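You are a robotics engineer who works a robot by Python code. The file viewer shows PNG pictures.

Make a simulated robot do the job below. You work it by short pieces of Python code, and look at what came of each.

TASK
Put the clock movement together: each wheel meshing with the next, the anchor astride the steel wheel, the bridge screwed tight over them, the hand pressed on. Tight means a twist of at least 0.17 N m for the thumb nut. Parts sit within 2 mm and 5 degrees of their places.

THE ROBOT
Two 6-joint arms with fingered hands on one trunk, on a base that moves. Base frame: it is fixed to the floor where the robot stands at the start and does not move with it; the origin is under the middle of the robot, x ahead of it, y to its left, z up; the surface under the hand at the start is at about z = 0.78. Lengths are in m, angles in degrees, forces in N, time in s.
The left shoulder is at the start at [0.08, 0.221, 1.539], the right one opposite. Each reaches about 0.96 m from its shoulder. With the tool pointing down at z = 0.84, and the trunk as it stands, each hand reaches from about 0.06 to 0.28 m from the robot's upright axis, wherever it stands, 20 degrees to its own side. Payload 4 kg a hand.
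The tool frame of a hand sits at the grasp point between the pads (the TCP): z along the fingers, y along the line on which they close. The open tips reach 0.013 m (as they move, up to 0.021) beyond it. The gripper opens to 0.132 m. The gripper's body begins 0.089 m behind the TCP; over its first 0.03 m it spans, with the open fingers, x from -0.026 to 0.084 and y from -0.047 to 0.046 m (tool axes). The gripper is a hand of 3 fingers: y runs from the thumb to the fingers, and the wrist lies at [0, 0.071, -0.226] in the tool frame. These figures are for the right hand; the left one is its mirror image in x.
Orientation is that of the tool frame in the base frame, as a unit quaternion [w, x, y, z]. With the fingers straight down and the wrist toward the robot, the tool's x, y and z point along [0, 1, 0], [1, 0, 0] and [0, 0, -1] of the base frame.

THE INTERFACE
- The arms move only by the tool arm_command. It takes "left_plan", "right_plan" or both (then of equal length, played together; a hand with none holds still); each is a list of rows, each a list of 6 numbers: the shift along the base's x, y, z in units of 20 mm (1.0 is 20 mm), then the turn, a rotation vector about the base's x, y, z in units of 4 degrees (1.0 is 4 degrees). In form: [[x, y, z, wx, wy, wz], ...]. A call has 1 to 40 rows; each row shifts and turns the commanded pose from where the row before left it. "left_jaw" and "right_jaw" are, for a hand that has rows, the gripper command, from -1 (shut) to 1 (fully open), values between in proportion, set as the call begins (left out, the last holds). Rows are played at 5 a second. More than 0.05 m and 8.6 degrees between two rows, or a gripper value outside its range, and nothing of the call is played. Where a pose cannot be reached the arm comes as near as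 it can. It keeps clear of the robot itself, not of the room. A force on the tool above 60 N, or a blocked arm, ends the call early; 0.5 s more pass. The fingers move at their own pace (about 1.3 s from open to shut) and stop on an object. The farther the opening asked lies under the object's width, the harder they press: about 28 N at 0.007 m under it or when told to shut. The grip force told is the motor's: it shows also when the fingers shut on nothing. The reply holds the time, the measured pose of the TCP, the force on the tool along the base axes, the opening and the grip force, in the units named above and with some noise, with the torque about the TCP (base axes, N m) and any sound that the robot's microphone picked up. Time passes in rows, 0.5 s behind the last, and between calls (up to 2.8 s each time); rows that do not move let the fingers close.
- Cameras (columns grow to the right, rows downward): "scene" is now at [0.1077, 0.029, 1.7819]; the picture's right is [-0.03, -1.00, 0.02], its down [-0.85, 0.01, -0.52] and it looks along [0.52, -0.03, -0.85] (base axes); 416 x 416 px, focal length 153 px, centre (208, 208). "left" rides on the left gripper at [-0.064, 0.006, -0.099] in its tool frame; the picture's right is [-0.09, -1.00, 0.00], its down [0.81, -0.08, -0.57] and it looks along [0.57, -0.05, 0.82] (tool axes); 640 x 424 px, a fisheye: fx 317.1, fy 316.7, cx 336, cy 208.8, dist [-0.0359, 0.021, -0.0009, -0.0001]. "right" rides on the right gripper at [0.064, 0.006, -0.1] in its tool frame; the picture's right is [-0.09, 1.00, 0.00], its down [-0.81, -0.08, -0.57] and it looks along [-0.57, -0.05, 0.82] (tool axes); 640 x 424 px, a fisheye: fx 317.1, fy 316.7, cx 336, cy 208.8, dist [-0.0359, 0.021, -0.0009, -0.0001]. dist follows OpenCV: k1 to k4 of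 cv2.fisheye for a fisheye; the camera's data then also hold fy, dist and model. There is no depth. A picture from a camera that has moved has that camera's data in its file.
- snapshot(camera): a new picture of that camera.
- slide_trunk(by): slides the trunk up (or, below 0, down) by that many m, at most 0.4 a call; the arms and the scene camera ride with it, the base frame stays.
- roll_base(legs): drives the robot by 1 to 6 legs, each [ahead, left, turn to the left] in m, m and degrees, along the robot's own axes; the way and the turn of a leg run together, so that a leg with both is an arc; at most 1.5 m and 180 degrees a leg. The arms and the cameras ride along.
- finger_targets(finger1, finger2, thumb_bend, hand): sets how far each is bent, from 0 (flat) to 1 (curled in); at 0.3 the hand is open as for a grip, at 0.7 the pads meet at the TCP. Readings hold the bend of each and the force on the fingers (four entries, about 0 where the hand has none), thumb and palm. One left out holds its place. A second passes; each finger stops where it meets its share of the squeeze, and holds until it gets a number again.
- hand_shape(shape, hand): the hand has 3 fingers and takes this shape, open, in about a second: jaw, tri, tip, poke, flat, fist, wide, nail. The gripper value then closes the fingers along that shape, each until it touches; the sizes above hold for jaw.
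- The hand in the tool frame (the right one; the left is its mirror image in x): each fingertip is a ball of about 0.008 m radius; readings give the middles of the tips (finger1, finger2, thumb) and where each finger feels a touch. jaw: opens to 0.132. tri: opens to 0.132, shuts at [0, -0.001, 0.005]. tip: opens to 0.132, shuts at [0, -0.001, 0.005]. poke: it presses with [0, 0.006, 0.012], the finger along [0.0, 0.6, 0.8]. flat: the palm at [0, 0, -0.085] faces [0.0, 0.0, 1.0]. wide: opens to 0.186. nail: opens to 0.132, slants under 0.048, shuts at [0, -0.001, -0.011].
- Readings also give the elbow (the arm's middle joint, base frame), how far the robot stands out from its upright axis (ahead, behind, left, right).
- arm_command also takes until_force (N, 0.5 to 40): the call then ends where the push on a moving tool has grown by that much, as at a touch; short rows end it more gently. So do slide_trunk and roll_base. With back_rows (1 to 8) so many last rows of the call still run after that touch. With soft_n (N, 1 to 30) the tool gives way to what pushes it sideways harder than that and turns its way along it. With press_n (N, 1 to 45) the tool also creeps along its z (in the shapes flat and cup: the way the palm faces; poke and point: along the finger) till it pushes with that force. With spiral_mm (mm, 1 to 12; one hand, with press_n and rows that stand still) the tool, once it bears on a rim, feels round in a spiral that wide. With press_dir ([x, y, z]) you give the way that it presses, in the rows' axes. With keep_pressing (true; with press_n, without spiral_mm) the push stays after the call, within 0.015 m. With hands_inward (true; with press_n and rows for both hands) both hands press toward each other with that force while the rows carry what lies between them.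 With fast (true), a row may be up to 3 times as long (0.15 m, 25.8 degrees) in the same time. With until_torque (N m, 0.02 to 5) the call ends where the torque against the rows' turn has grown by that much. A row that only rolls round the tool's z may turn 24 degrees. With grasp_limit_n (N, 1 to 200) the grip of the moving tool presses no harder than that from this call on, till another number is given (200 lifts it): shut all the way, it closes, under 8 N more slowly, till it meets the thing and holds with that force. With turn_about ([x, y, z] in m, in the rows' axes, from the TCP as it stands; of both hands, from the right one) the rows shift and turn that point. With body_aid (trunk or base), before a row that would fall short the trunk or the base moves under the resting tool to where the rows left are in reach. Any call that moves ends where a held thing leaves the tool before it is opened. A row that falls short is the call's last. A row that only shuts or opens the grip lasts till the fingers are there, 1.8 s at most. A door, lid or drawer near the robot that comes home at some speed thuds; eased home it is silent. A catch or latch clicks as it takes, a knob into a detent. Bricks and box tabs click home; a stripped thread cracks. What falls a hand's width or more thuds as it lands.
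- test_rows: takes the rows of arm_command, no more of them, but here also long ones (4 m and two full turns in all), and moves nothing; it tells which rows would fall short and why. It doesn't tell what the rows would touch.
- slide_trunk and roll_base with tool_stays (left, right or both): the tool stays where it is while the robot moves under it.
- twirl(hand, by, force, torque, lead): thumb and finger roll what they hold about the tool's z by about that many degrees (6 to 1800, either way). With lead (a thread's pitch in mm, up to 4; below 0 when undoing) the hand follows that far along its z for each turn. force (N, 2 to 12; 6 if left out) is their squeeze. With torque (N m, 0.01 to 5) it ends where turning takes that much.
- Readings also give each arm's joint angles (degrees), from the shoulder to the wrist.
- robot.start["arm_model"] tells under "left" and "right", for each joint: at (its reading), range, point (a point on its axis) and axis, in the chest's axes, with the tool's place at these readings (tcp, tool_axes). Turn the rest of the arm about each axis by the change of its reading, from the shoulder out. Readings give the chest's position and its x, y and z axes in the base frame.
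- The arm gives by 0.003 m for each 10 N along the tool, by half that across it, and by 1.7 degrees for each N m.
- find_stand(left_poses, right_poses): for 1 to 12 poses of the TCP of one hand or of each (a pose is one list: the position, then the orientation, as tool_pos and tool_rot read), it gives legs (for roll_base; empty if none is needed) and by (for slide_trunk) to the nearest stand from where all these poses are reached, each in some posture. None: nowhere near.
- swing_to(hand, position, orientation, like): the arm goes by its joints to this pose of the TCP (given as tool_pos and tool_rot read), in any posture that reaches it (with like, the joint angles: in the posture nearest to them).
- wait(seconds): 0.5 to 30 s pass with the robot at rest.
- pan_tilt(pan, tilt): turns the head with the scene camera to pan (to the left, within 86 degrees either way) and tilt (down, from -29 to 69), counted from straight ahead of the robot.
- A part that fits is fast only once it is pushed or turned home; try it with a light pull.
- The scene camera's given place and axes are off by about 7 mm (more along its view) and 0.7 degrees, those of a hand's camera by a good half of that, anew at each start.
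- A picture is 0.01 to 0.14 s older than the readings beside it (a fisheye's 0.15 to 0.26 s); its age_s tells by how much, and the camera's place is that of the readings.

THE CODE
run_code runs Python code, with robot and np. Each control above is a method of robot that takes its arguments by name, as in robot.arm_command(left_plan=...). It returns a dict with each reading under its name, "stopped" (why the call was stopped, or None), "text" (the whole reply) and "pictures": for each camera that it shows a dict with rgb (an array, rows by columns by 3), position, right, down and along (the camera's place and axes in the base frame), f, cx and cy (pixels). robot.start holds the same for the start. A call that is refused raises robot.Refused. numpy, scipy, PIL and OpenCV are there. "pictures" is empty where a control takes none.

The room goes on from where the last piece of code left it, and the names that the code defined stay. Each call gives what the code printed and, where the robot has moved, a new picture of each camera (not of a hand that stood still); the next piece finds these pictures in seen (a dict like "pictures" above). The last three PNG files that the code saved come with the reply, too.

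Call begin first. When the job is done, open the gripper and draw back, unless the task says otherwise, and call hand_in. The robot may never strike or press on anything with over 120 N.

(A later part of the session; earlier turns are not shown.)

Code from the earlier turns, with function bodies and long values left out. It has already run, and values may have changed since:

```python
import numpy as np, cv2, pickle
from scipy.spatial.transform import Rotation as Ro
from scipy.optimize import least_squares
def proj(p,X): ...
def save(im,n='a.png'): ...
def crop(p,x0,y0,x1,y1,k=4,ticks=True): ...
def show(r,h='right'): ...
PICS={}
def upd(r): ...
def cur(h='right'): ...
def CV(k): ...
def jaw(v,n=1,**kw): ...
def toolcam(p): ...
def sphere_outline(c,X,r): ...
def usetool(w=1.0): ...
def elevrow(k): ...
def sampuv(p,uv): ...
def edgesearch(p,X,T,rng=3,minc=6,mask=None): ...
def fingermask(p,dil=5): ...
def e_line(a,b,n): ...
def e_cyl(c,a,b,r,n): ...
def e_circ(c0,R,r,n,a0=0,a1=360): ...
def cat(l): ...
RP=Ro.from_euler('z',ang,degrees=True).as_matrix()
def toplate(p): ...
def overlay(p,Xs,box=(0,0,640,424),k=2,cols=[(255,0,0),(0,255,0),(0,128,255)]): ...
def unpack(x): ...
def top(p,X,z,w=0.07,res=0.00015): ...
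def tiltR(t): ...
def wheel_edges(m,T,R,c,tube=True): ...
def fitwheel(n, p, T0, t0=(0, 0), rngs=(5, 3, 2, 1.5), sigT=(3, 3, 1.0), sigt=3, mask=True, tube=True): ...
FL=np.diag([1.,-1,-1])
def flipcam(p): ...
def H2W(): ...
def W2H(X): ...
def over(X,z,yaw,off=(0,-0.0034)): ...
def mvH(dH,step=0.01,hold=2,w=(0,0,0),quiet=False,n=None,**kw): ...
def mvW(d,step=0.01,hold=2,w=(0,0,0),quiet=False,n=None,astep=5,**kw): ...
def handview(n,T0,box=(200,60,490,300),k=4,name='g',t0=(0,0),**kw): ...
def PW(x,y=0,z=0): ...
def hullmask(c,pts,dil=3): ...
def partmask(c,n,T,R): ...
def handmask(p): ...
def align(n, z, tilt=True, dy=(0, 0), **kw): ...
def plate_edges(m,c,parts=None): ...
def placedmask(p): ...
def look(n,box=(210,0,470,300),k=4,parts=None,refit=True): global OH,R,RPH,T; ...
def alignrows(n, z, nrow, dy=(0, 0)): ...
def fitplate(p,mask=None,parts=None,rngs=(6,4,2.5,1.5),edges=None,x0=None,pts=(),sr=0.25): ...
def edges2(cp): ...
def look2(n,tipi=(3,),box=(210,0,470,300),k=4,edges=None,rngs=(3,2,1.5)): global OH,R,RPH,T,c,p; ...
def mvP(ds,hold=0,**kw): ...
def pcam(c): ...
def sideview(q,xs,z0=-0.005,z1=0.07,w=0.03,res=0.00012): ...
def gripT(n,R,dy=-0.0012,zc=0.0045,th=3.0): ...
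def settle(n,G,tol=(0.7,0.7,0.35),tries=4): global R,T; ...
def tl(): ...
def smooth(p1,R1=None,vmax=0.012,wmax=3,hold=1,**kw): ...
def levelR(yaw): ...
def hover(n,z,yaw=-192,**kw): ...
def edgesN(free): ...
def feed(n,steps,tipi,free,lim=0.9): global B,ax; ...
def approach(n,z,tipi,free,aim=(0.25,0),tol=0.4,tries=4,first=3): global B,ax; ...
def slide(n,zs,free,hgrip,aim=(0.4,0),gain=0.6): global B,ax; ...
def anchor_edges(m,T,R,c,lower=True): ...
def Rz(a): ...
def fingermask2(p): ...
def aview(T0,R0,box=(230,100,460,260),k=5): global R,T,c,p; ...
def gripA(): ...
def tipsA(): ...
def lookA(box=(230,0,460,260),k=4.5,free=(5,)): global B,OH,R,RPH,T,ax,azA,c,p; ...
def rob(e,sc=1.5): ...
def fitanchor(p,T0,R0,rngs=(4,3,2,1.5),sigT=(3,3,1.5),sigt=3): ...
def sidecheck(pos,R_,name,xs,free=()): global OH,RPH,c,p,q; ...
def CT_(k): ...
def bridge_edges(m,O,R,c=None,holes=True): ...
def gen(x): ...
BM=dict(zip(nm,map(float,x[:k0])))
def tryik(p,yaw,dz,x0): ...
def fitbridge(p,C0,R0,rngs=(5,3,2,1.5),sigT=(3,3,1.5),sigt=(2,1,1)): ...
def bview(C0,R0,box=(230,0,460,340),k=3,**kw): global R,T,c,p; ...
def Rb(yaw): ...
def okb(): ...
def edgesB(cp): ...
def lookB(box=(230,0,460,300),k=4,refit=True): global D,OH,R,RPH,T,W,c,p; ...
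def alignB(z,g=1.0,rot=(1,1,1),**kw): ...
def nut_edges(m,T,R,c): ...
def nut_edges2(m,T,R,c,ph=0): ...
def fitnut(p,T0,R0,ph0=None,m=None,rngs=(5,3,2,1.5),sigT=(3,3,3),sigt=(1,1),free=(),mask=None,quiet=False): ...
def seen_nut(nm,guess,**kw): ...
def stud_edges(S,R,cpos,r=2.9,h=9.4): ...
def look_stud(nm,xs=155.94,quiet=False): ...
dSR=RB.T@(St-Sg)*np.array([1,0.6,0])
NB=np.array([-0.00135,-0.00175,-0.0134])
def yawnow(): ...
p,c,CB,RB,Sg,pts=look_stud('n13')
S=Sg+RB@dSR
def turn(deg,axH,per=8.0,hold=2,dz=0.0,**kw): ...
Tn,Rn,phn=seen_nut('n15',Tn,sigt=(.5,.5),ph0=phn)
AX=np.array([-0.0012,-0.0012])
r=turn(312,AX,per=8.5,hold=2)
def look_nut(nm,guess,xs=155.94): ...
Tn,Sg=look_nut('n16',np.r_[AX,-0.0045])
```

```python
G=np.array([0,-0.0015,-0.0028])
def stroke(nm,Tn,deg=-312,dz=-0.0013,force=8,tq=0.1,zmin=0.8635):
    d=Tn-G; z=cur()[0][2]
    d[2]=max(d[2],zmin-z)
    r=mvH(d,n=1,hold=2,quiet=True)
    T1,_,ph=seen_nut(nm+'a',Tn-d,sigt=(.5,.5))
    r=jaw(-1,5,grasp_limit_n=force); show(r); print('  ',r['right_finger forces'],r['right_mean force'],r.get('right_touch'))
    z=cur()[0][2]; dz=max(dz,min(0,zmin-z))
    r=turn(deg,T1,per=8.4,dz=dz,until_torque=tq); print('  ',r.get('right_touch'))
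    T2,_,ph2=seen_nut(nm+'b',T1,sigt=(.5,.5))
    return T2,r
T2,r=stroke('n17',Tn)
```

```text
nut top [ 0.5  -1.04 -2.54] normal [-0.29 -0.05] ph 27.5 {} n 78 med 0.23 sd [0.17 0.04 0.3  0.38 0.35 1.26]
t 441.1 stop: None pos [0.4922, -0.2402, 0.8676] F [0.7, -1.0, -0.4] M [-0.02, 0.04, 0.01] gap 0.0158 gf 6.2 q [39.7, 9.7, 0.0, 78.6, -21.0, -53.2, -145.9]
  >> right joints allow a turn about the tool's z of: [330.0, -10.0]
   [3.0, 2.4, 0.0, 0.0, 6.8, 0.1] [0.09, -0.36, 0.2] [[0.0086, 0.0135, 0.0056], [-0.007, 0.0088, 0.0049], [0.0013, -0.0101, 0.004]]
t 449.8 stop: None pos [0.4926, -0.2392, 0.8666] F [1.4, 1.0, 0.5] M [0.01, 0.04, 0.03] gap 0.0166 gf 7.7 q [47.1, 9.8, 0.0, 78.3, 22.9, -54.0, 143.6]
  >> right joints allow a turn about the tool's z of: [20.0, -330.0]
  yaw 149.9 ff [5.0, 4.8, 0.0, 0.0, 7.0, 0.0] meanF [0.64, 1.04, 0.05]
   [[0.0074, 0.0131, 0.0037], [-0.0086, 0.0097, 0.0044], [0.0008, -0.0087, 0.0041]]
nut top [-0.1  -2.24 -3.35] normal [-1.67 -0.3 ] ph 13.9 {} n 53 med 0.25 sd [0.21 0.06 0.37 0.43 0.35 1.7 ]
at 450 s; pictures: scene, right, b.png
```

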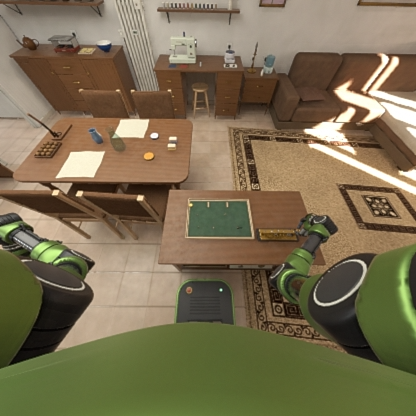

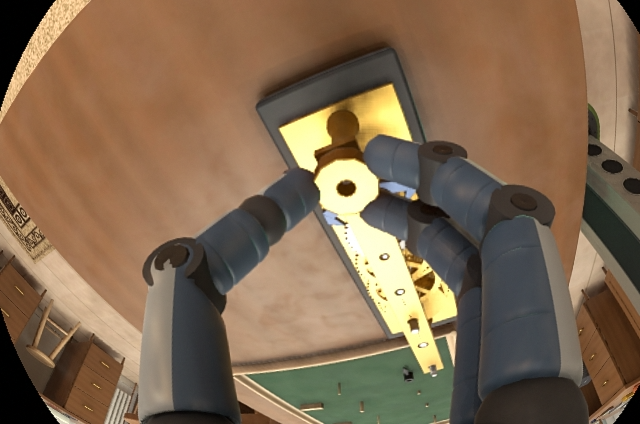

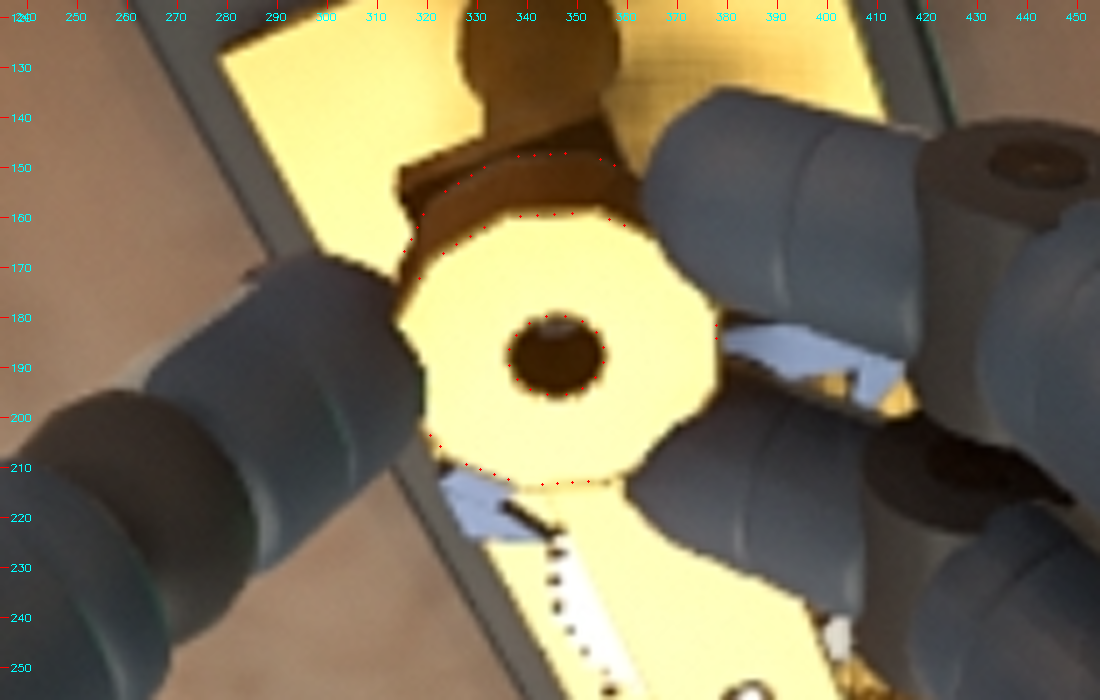

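```python
def rewind(nm,T2,yaw1=102,span=None):
    r=jaw(-0.5,3)
    y=yawnow(); d=span if span is not None else (yaw1-y)%360
    r=turn(d,T2,per=8.5,hold=2)
    Tn,Rn,ph=seen_nut(nm,T2,sigt=(.5,.5)); print('nut world',(cur()[0]+H2W()[1]@Tn).round(4))
    return Tn
for i in (18,19):
    Tn=rewind('n%d'%i,T2)
    T2,r=stroke('n%d'%i,Tn,dz=-0.0009)
    if r['stopped']: break
```

```text
t 460.1 stop: None pos [0.4915, -0.2409, 0.867] F [0.1, -0.4, 0.3] M [0.01, 0.02, -0.01] gap 0.0322 gf 0.0 q [39.8, 9.7, 0.0, 78.7, -20.8, -53.2, -146.4]
  >> right joints allow a turn about the tool's z of: [330.0, -10.0]
  yaw 102.3 ff [0.0, 0.0, 0.0, 0.1, 0.0, 0.0] meanF [-0.13, -0.02, 0.06]
nut top [-0.64 -1.83 -4.85] normal [-0.77 -0.2 ] ph 12.4 {} n 77 med 0.24 sd [0.16 0.04 0.28 0.39 0.34 1.27]
nut world [ 0.4917 -0.239   0.8622]
nut top [-0.92 -1.29 -2.39] normal [-0.24 -0.37] ph 11.8 {} n 77 med 0.27 sd [0.16 0.04 0.27 0.39 0.34 1.27]
t 462.5 stop: None pos [0.4912, -0.2393, 0.864] F [-0.1, -0.8, -0.1] M [0.04, 0.02, 0.0] gap 0.0149 gf 5.6 q [39.7, 9.7, 0.0, 78.3, -20.9, -52.9, -146.3]
  >> right joints allow a turn about the tool's z of: [330.0, -10.0]
   [3.8, 2.2, 0.0, 0.0, 6.6, 0.1] [-0.1, 0.05, 0.33] [[0.0074, 0.0115, 0.0059], [-0.0078, 0.0091, 0.0047], [0.0017, -0.0111, 0.0039]]
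t 463.8 stop: stopped in row 5 (right hand): the torque grew by the amount asked; the commanded pose is now the measured one pos [0.4894, -0.2405, 0.8645] F [-1.7, -3.4, 0.1] M [-0.03, -0.04, -0.03] gap 0.0141 gf 8.1 q [37.0, 12.4, 0.0, 74.6, -34.1, -63.7, -120.1]
  >> right joints allow a turn about the tool's z of: [310.0, -40.0]
  >> stopped in row 5 (right hand): the torque grew by the amount asked; the commanded pose is now the measured one
  yaw 80.2 ff [4.5, 5.2, 0.1, 0.1, 8.8, 0.1] meanF None
   [[0.0075, 0.0104, 0.0052], [-0.008, 0.0099, 0.0051], [0.0007, -0.0099, 0.0035]]
nut top [-1.03 -1.11 -0.48] normal [0.37 0.4 ] ph 15.1 {} n 49 med 0.24 sd [0.2  0.06 0.35 0.45 0.35 1.8 ]
at 464 s; pictures: scene, right, b.png
```

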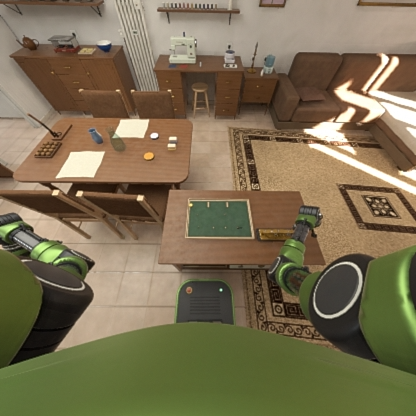

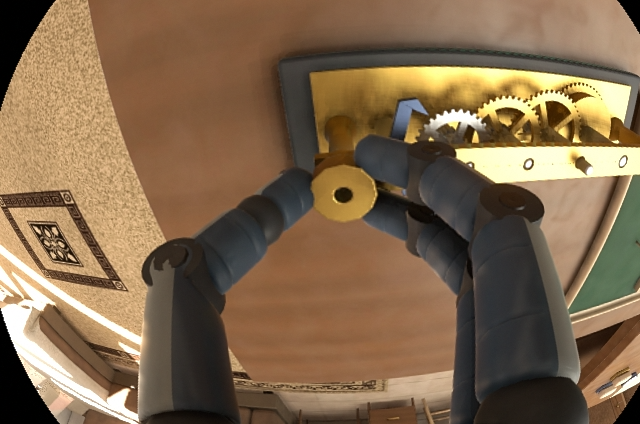

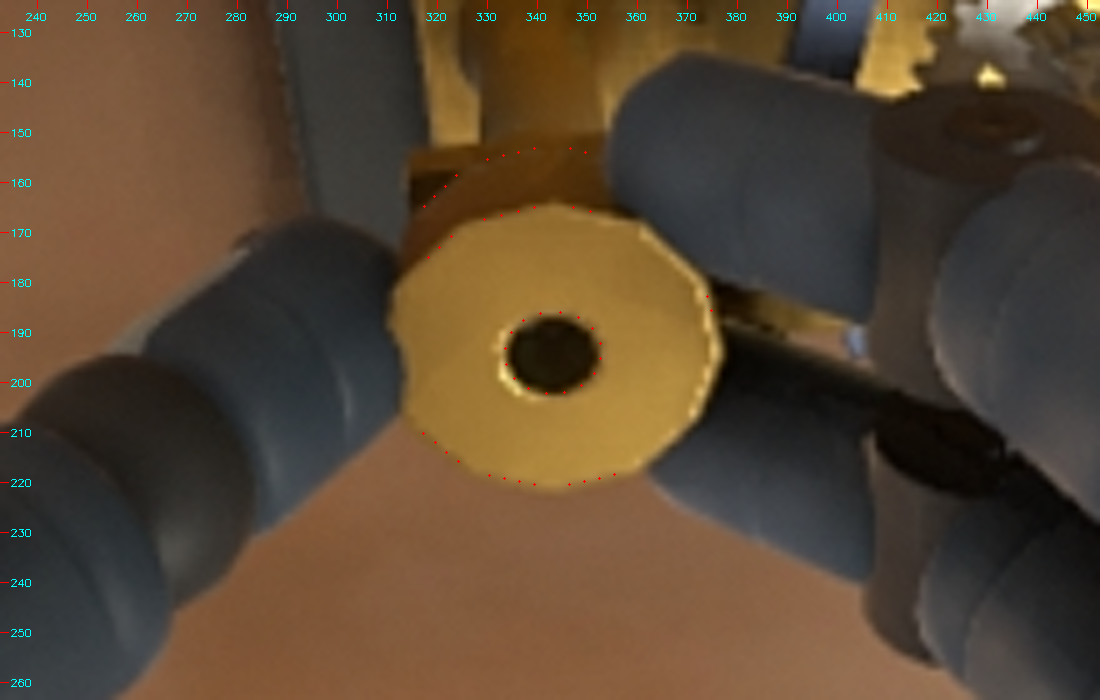

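```python
p,c,CB,RB,Sg,pts=look_stud('n19')
print('nut above bridge',(RB.T@(T2-Sg))*1000+[0,0,9.4])
r=upd(robot.wait(seconds=1.0)); print(r['right_mean force'],r['right_moment'],r['right_finger forces'],r.get('right_touch'),r['right_fingertips'])
bx=(290,110,400,230)
save(np.hstack([crop(PICS['n12'],*bx,6),crop(PICS['n19'],*bx,6)]),'b.png')
```

```text
bridge top centre [  -2.77 -101.87  -15.11] normal [-0.32 -0.64] az 86.61 n 52 med 0.44 sd [0.12 0.11 0.18 0.23 0.68 0.15]
stud tip [ 3.11 -1.92 -4.57]
nut above bridge [ 0.6103  4.1533 13.498 ]
[-1.27, -2.18, 0.5] [-0.01, 0.03, -0.06] [4.8, 5.4, 0.0, 0.0, 9.1, 0.0] [[0.0067, 0.0097, 0.006], [-0.0086, 0.0101, 0.0052], [0.0, -0.0099, 0.0036]] [[0.0116, 0.0141, 0.005], [-0.0122, 0.0135, 0.005], [0.0001, -0.0168, 0.0041]]
at 465 s; pictures: scene, b.png
```

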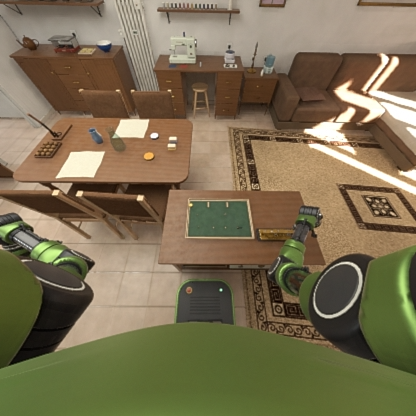

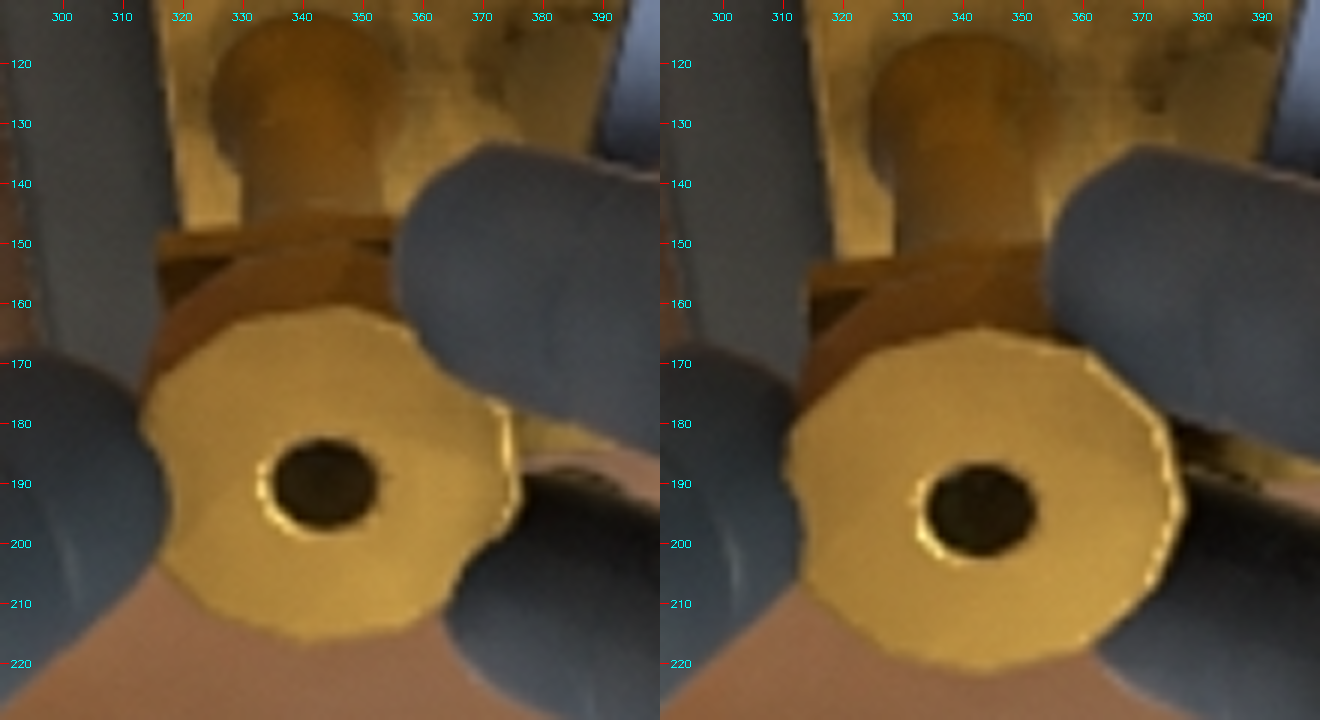

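```python
def fitbridge2(p,Tn,xs=155.94,h0=13,rngs=(5,3,2,1.5),quiet=False):
    c=flipcam(p); RH=p['tR']@FL; R0=RH.T@RP; x=np.zeros(6); mk=fingermask2(p).copy()
    Q=np.vstack([e_circ(Tn,R0,0.0135,24)[0],e_circ(Tn-R0[:,2]*0.0105,R0,0.0135,24)[0]])
    m=np.zeros(mk.shape,np.uint8); cv2.fillConvexPoly(m,cv2.convexHull(proj(c,Q).astype(np.int32)),1); mk|=m>0
    S0=Tn-R0[:,2]*h0/1000
    def pose(x): return S0+x[:3]/1000,Ro.from_rotvec(np.radians(x[3:])).as_matrix()@R0
    def gen(x):
        S_,R_=pose(x); return bridge_edges(BM,S_-R_[:,0]*xs/1000,R_)
    for rng in rngs:
        E=edgesearch(c,*gen(x),rng=rng,mask=mk)
        f=lambda x: np.r_[rob(((proj(c,gen(x)[0])-E[0])*E[1]).sum(1)*E[2]/0.6),x[:3]/(.5,.5,3),x[3:]/(.4,.4,.6)]
        r=least_squares(f,x,max_nfev=20); x=r.x
    S_,R_=pose(x); d=R_.T@(Tn-S_)*1000
    if not quiet: print('nut top rel. bridge hole',d.round(2),'bridge z',round(S_[2]*1000,2),'n',E[2].sum(),'med',round(np.median(np.abs(r.fun[:-6][E[2]]))*0.6,2),'rot',x[3:].round(2))
    return S_,R_,gen(x)[0][E[2]],c
for nm,T in (('n12',np.array([-1.38,-1.29,-4.06])/1000),('n16',np.array([-2.36,-0.57,-4.4])/1000),('n17a',np.array([0.5,-1.04,-2.54])/1000),('n18',np.array([-0.64,-1.83,-4.85])/1000),('n18b',T2)):
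    print(nm,end=' '); S_,R_,pts,c=fitbridge2(PICS[nm],T,h0=15)
save(overlay(c,[pts],(290,60,640,240),3),'a.png')
r=turn(-280,T2,per=8.4,dz=0.0,until_torque=0.13); print(r.get('right_touch'))
T2,_,ph2=seen_nut('n20',T2,sigt=(.5,.5)); _=fitbridge2(PICS['n20'],T2,h0=14)
```

```text
n12 nut top rel. bridge hole [ 0.62  0.08 15.84] bridge z -19.9 n 114 med 0.12 rot [-0.21 -0.05  0.29]
n16 nut top rel. bridge hole [ 0.16  0.41 13.71] bridge z -18.1 n 90 med 0.11 rot [ 0.13 -0.14  0.63]
n17a nut top rel. bridge hole [-0.02  0.27 14.66] bridge z -17.2 n 95 med 0.09 rot [ 0.01 -0.01  0.06]
n18 nut top rel. bridge hole [-0.31  0.37 13.06] bridge z -17.91 n 95 med 0.15 rot [ 0.02 -0.04  0.28]
n18b nut top rel. bridge hole [ 0.33 -0.28 14.82] bridge z -15.3 n 31 med 0.37 rot [-0.01 -0.08 -0.14]
t 469.1 stop: stopped in row 20 (right hand): the torque grew by the amount asked; the commanded pose is now the measured one pos [0.4885, -0.2381, 0.8624] F [-6.9, -0.4, 1.5] M [0.0, 0.0, -0.07] gap 0.0149 gf 8.1 q [44.4, 37.7, 0.0, 34.4, 5.7, -112.1, 9.1]
  >> right joints allow a turn about the tool's z of: [160.0, -180.0]
  >> stopped in row 20 (right hand): the torque grew by the amount asked; the commanded pose is now the measured one
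  yaw -64.9 ff [5.4, 7.2, 0.1, 0.0, 9.1, 0.0] meanF None
[[0.0078, 0.0119, 0.0067], [-0.0067, 0.0091, 0.0037], [-0.0015, -0.0105, 0.0043]]
nut top [ 1.91 -1.88  0.82] normal [-1.67  0.01] ph 5.4 {} n 52 med 0.32 sd [0.21 0.06 0.37 0.44 0.36 1.7 ]
nut top rel. bridge hole [-0.04  0.21 13.  ] bridge z -12.18 n 76 med 0.48 rot [-0.16  0.16 -0.44]
at 469 s; pictures: scene, right, a.png, b.png
```

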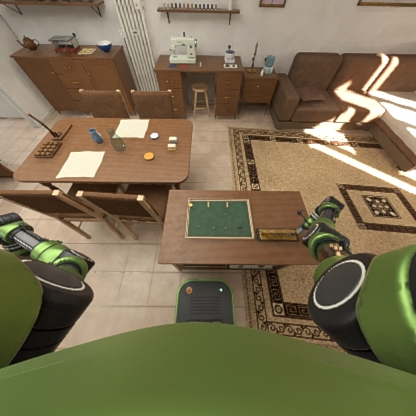

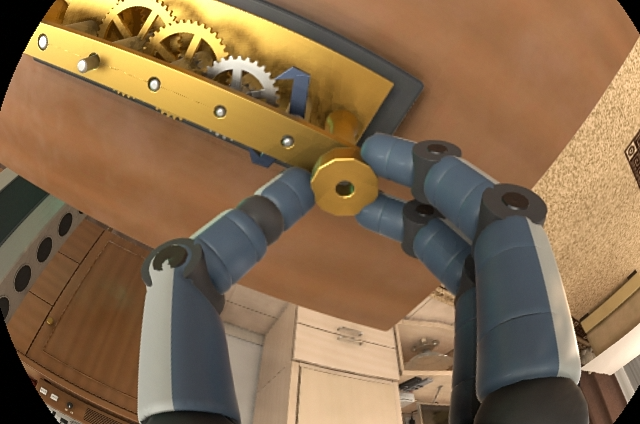

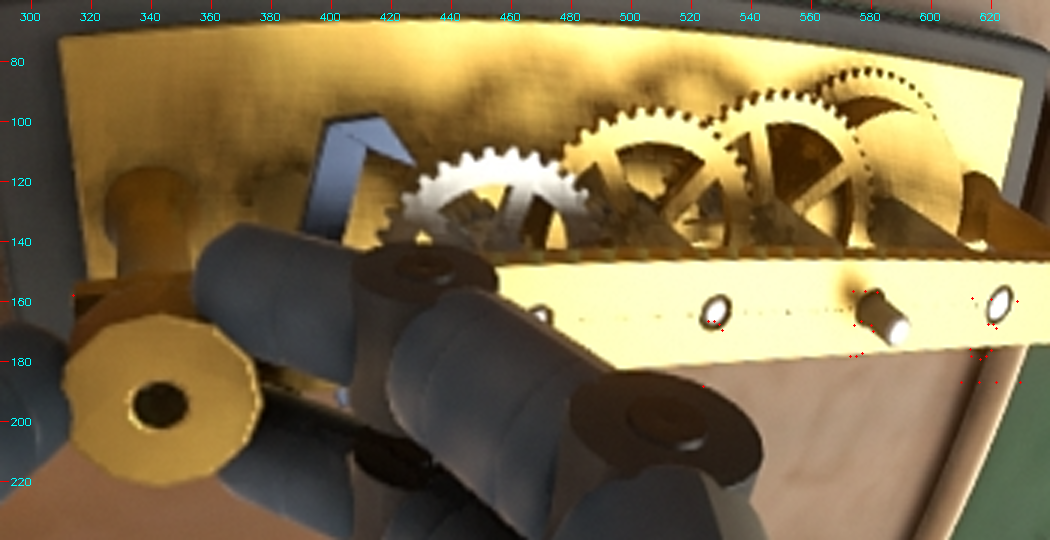

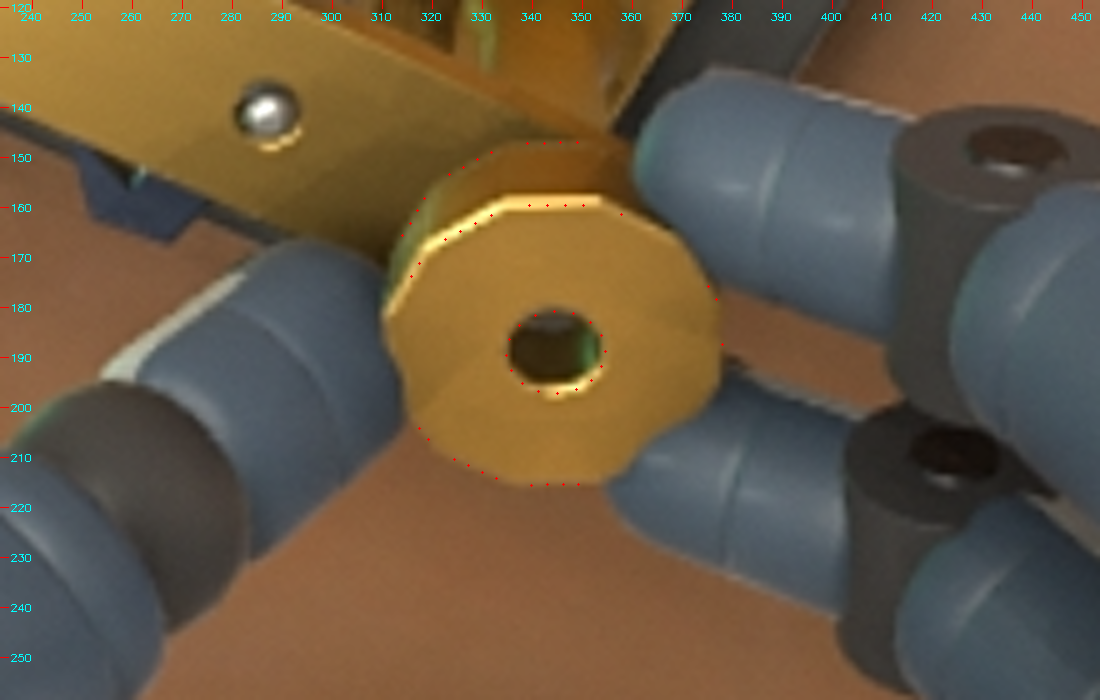

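```python
r=jaw(-0.5,3); show(r)
r=mvW([0,0,0.0035],n=2,hold=2)
Tn,Rn,ph=seen_nut('n21',T2+[0,0,-0.0035],sigt=(.5,.5)); _=fitbridge2(PICS['n21'],Tn,h0=13)
r=turn((78-yawnow())%360,Tn,per=8.5,hold=2)
Tn,Rn,ph=seen_nut('n22',Tn,sigt=(.5,.5)); S_,R_,pts,c=fitbridge2(PICS['n22'],Tn,h0=13); print('nut world',(cur()[0]+H2W()[1]@Tn).round(4))
save(overlay(c,[pts],(290,60,640,240),3),'a.png')
```

```text
t 472.3 stop: None pos [0.4874, -0.2368, 0.865] F [-0.3, 0.0, 0.4] M [-0.01, -0.01, 0.01] gap 0.0316 gf 0.1 q [44.4, 36.7, 0.0, 36.5, 5.5, -112.9, 8.6]
  >> right joints allow a turn about the tool's z of: [160.0, -180.0]
t 473.2 stop: None pos [0.49, -0.2364, 0.8669] F [0.0, -0.5, -0.1] M [-0.01, -0.04, 0.0] gap 0.0316 gf 0.0 q [44.2, 36.3, 0.0, 37.7, 5.7, -113.8, 8.9]
  >> right joints allow a turn about the tool's z of: [160.0, -180.0]
nut top [-0.62 -2.4  -2.86] normal [0.28 0.48] ph 9.4 {} n 83 med 0.22 sd [0.14 0.04 0.24 0.36 0.33 1.14]
nut top rel. bridge hole [ 0.24 -0.05 15.98] bridge z -18.84 n 170 med 0.18 rot [-0.12  0.01  0.33]
t 477.2 stop: None pos [0.4891, -0.2411, 0.8685] F [-0.8, -0.3, -0.4] M [-0.03, 0.01, 0.0] gap 0.0316 gf 0.1 q [37.1, 12.6, 0.0, 75.1, -34.4, -65.3, -118.4]
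  >> right joints allow a turn about the tool's z of: [300.0, -40.0]
  yaw 78.1 ff [0.0, 0.0, 0.0, 0.0, 0.0, 0.0] meanF [0.75, -0.29, -0.13]
nut top [-1.16 -2.39 -5.93] normal [0.14 0.19] ph 10.2 {} n 78 med 0.24 sd [0.15 0.04 0.28 0.4  0.33 1.27]
nut top rel. bridge hole [ 0.59 -0.16 13.91] bridge z -19.84 n 110 med 0.17 rot [-0.08 -0.08  0.54]
nut world [ 0.4907 -0.239   0.8626]
at 477 s; pictures: scene, right, b.png, a.png
```

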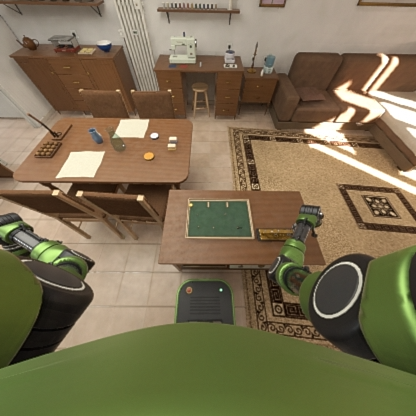

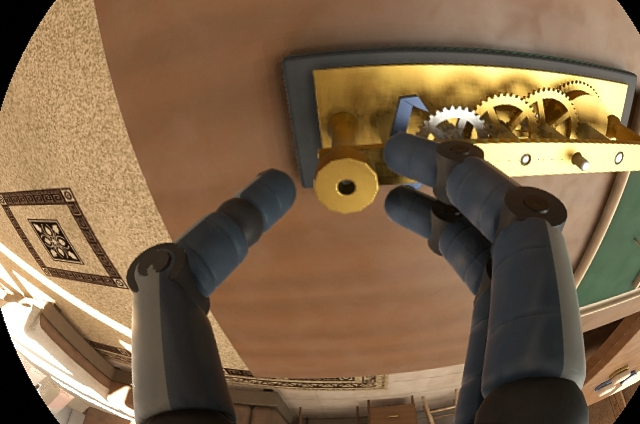

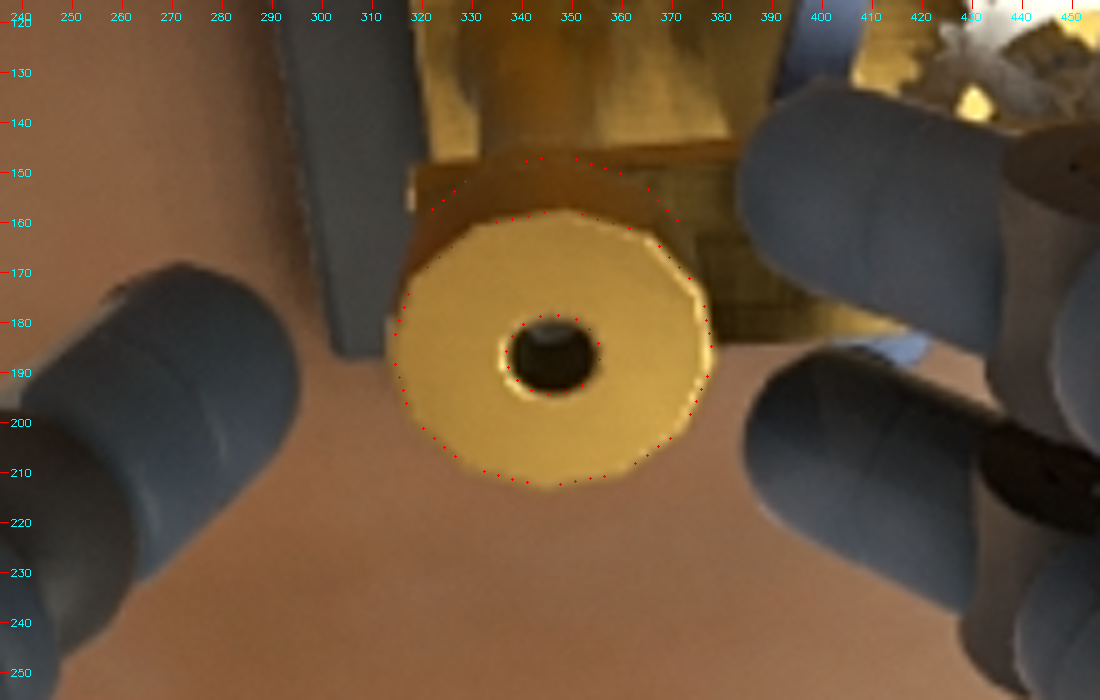

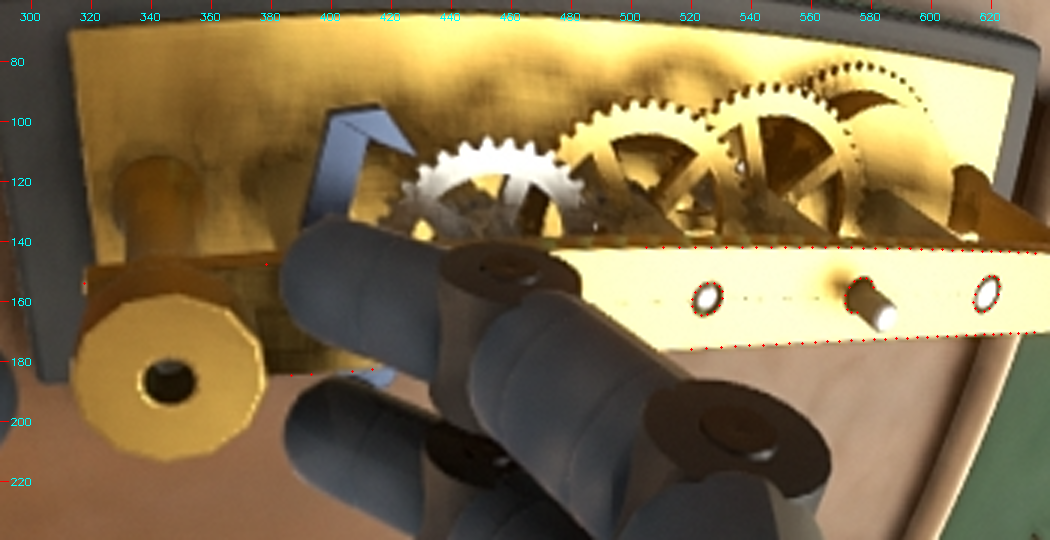

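```python
def stroke(nm,Tn,S_,deg=-312,dz=-0.0006,force=8,tq=0.15,bz=-0.0165,xs=155.94):
    d=np.r_[Tn[:2]-G[:2],S_[2]-bz]
    r=mvH(d,n=1,hold=2,quiet=True)
    T1,_,ph=seen_nut(nm+'a',Tn-d,sigt=(.5,.5),quiet=True); S1,_,_,_=fitbridge2(PICS[nm+'a'],T1,xs=xs,h0=(Tn-S_)[2]*1000); print('  T1',(T1*1000).round(2))
    r=jaw(-1,8,grasp_limit_n=force); print('  grip',r['right_grasp_force'],r['right_finger forces'],r['right_mean force'],r.get('right_touch'))
    r=turn(deg,T1,per=8.4,dz=dz,until_torque=tq); print('  ',r.get('right_touch'))
    T2,_,ph2=seen_nut(nm+'b',T1,sigt=(.5,.5),quiet=True); print('  T2',(T2*1000).round(2),'phase',round(ph%30,1),round(ph2%30,1))
    return T2,r
def rewind(nm,T2,yaw1=102,span=None,xs=155.94,h0=13,up=0.0):
    r=jaw(-0.5,3)
    y=yawnow(); d=span if span is not None else (yaw1-y)%360
    if up: mvW([0,0,up],n=1,hold=0,quiet=True)
    r=turn(d,T2,per=8.5,hold=2)
    Tn,Rn,ph=seen_nut(nm,T2-[0,0,up],sigt=(.5,.5),quiet=True); S_,R_,pts,c=fitbridge2(PICS[nm],Tn,xs=xs,h0=h0); print('nut',(Tn*1000).round(2),'world',(cur()[0]+H2W()[1]@Tn).round(4))
    return Tn,S_
T2,r=stroke('n23',Tn,S_,deg=-288)
if not r['stopped']:
    Tn,S_=rewind('n24',T2)
    T2,r=stroke('n24',Tn,S_)
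```

```text
nut top rel. bridge hole [ 0.61 -0.41 14.16] bridge z -16.13 n 107 med 0.19 rot [-0.09 -0.26  0.34]
  T1 [-0.66 -1.32 -1.97]
  grip 8.0 [3.6, 3.9, 0.0, 0.0, 9.8, 0.1] [-0.07, -1.4, 0.14] [[0.0091, 0.0111, 0.0051], [-0.0077, 0.0121, 0.0045], [-0.0007, -0.011, 0.0041]]
t 487.9 stop: None pos [0.4916, -0.2412, 0.8645] F [0.5, 1.7, 0.1] M [0.04, 0.03, 0.04] gap 0.0162 gf 8.0 q [47.3, 9.9, 0.0, 77.9, 23.1, -53.5, 143.2]
  >> right joints allow a turn about the tool's z of: [20.0, -330.0]
  yaw 149.7 ff [5.1, 5.4, 0.0, 0.0, 6.9, 0.1] meanF [0.21, 1.69, -0.04]
   [[0.0078, 0.0112, 0.0052], [-0.0069, 0.012, 0.0054], [-0.0011, -0.0091, 0.0042]]
  T2 [-1.32 -2.32 -3.15] phase 9.6 3.1
t 497.4 stop: None pos [0.4893, -0.2394, 0.865] F [-0.3, 0.0, 0.2] M [-0.01, 0.01, -0.02] gap 0.0331 gf 0.1 q [40.0, 9.5, 0.0, 78.5, -20.6, -52.8, -146.7]
  >> right joints allow a turn about the tool's z of: [330.0, -10.0]
  yaw 102.4 ff [0.0, 0.0, 0.0, 0.0, 0.0, 0.0] meanF [0.09, -0.04, 0.42]
nut top rel. bridge hole [-0.4   0.34 12.18] bridge z -16.69 n 87 med 0.1 rot [-0.31  0.08  1.13]
nut [-2.6  -1.63 -4.51] world [ 0.4915 -0.2372  0.8605]
nut top rel. bridge hole [-0.2   0.43 12.31] bridge z -16.3 n 94 med 0.09 rot [-0.31  0.11  0.41]
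  T1 [ 0.98 -1.15 -3.98]
  grip 5.3 [2.3, 1.9, 0.1, 0.1, 6.1, 0.0] [-0.08, -0.78, 0.27] [[0.0078, 0.0132, 0.005], [-0.0068, 0.0088, 0.0054], [-0.0004, -0.0101, 0.0043]]
t 509.3 stop: None pos [0.4927, -0.2391, 0.8641] F [0.9, 1.1, -0.3] M [-0.01, -0.02, 0.03] gap 0.0153 gf 5.9 q [47.2, 9.9, 0.0, 77.8, 23.5, -53.8, 142.9]
  >> right joints allow a turn about the tool's z of: [20.0, -330.0]
  yaw 150.2 ff [3.5, 3.8, 0.0, 0.0, 5.4, 0.0] meanF [1.73, 1.02, -0.04]
   [[0.0071, 0.0133, 0.0051], [-0.0066, 0.0101, 0.0054], [-0.0003, -0.0088, 0.0041]]
  T2 [ 0.08 -2.18 -3.31] phase 3.2 22.9
at 509 s; pictures: scene, right, b.png
```

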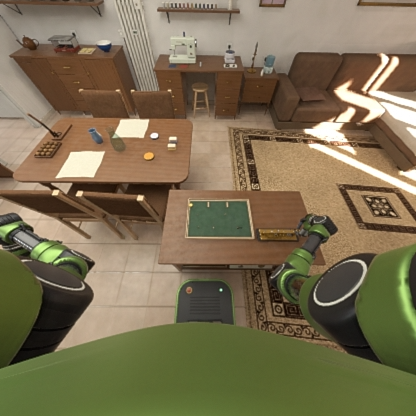

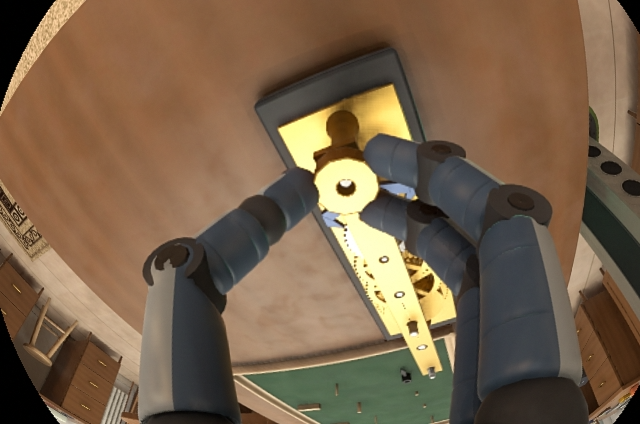

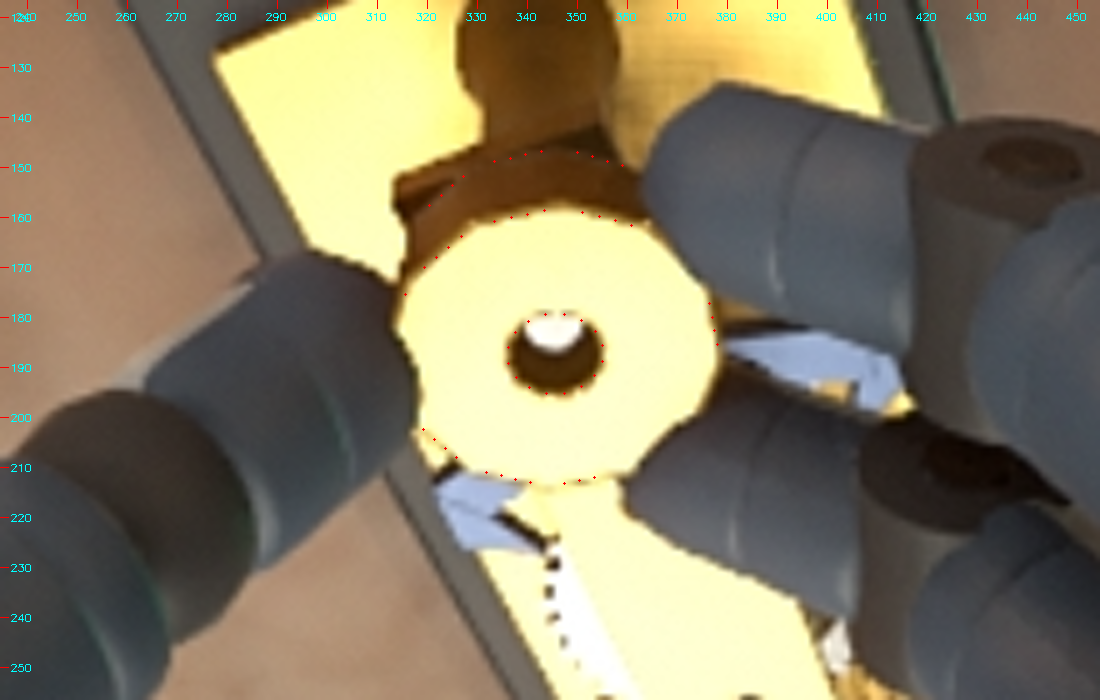

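```python
Tn,S_=rewind('n25',T2,h0=11.5)
T2,r=stroke('n25',Tn,S_,bz=-0.0155,dz=0)
if not r['stopped']:
    Tn,S_=rewind('n26',T2,h0=10.5)
```

```text
t 519.3 stop: None pos [0.4912, -0.2395, 0.8645] F [-0.4, -1.3, -0.2] M [-0.01, -0.02, -0.01] gap 0.0328 gf 0.1 q [39.9, 9.5, 0.0, 78.5, -20.5, -52.5, -146.4]
  >> right joints allow a turn about the tool's z of: [330.0, -10.0]
  yaw 102.3 ff [0.0, 0.0, 0.1, 0.0, 0.0, 0.0] meanF [0.04, -0.19, 0.08]
nut top rel. bridge hole [-0.05  0.92 15.95] bridge z -17.74 n 93 med 0.4 rot [-0.62  0.32 -0.5 ]
nut [ 1.36 -2.16 -1.8 ] world [ 0.4894 -0.2377  0.8627]
nut top rel. bridge hole [-0.68  1.81 18.71] bridge z -18.18 n 92 med 0.34 rot [-0.93  0.57 -0.63]
  T1 [-0.08 -1.71  0.54]
  grip 8.3 [8.3, 0.1, 0.0, 0.0, 6.0, 0.0] [0.65, 0.68, 3.5] [[0.0092, 0.0183, 0.0099], None, [0.0009, -0.0073, 0.0034]]
t 528.9 stop: stopped in row 23 (right hand): the torque grew by the amount asked; the commanded pose is now the measured one pos [0.483, -0.2352, 0.86] F [-7.6, 1.7, 1.9] M [-0.05, 0.03, -0.05] gap 0.0182 gf 7.6 q [44.7, 36.8, 0.0, 35.4, 6.3, -112.2, 11.2]
  >> right joints allow a turn about the tool's z of: [160.0, -180.0]
  >> stopped in row 23 (right hand): the torque grew by the amount asked; the commanded pose is now the measured one
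  yaw -66.8 ff [2.3, 6.9, 0.0, 0.0, 7.9, 0.1] meanF None
   [[0.0062, 0.0125, 0.0053], [-0.0072, 0.0102, 0.0042], [-0.0005, -0.0088, 0.0038]]
  T2 [ 2.29 -2.52  2.06] phase 12.0 17.0
at 529 s; pictures: scene, right, b.png
```

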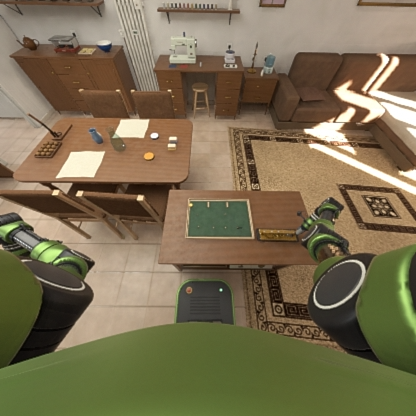

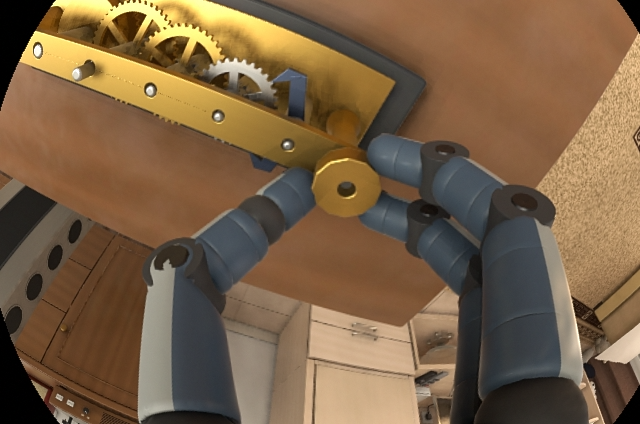

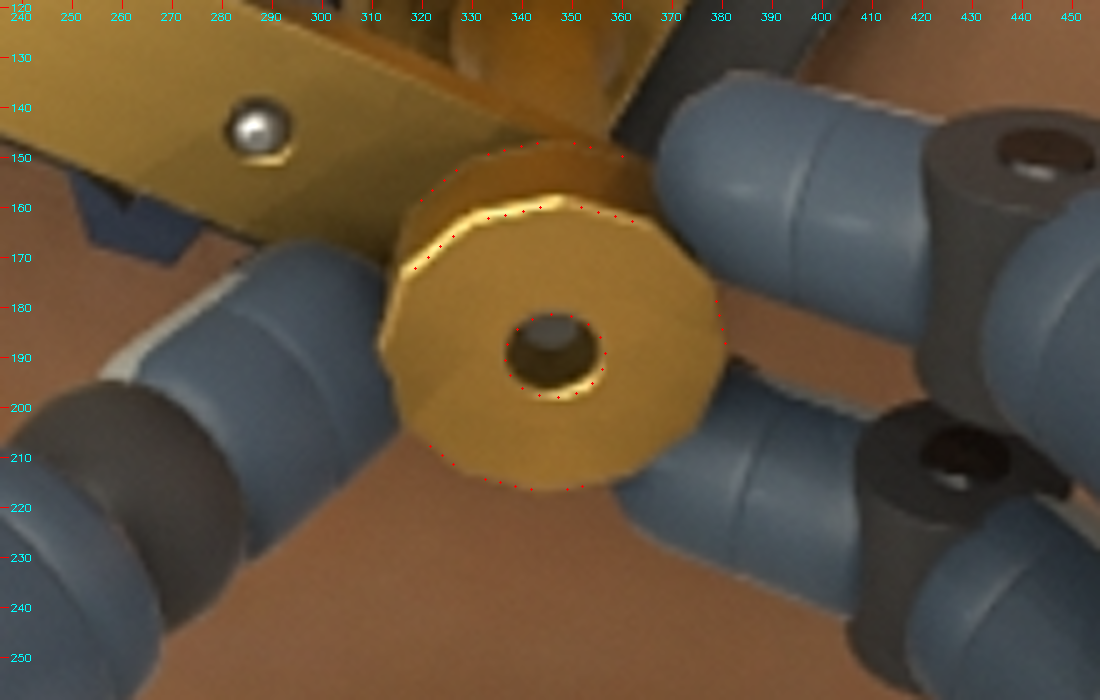

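```python
r=jaw(-0.5,3); show(r)
r=mvW([0,0,0.007],n=3,hold=2)
Tn,Rn,ph=seen_nut('n27',np.array([-0.002,-0.002,-0.006]),sigt=(.5,.5),rngs=(8,5,3,2,1.5)); S_,R_,pts,c=fitbridge2(PICS['n27'],Tn,h0=13); print('nut world',(cur()[0]+H2W()[1]@Tn).round(4))
save(overlay(c,[pts],(20,0,440,260),3),'a.png')
p=PICS['n25']; save(np.hstack([crop(PICS[k],280,110,420,240,4) for k in('n24','n25','n25a')]),'c.png')
```

```text
t 532.0 stop: None pos [0.4832, -0.2354, 0.8618] F [-0.2, 0.1, 0.7] M [0.0, -0.01, 0.01] gap 0.0335 gf 0.0 q [44.8, 35.9, 0.0, 37.3, 6.3, -112.9, 11.0]
  >> right joints allow a turn about the tool's z of: [160.0, -180.0]
t 533.1 stop: None pos [0.4849, -0.235, 0.8686] F [0.0, -0.8, 0.5] M [-0.03, 0.04, 0.0] gap 0.0335 gf 0.1 q [44.6, 35.4, 0.0, 39.5, 6.6, -114.6, 11.4]
  >> right joints allow a turn about the tool's z of: [160.0, -180.0]
nut top [ 0.15 -2.87 -4.99] normal [-0.53  0.39] ph 11.8 {} n 78 med 0.21 sd [0.14 0.04 0.26 0.39 0.34 1.18]
nut top rel. bridge hole [-0.34 -1.03 13.6 ] bridge z -18.58 n 128 med 0.52 rot [ 0.62 -0.12 -0.32]
nut world [ 0.4861 -0.2376  0.8636]
at 533 s; pictures: scene, right, b.png, a.png, c.png
```

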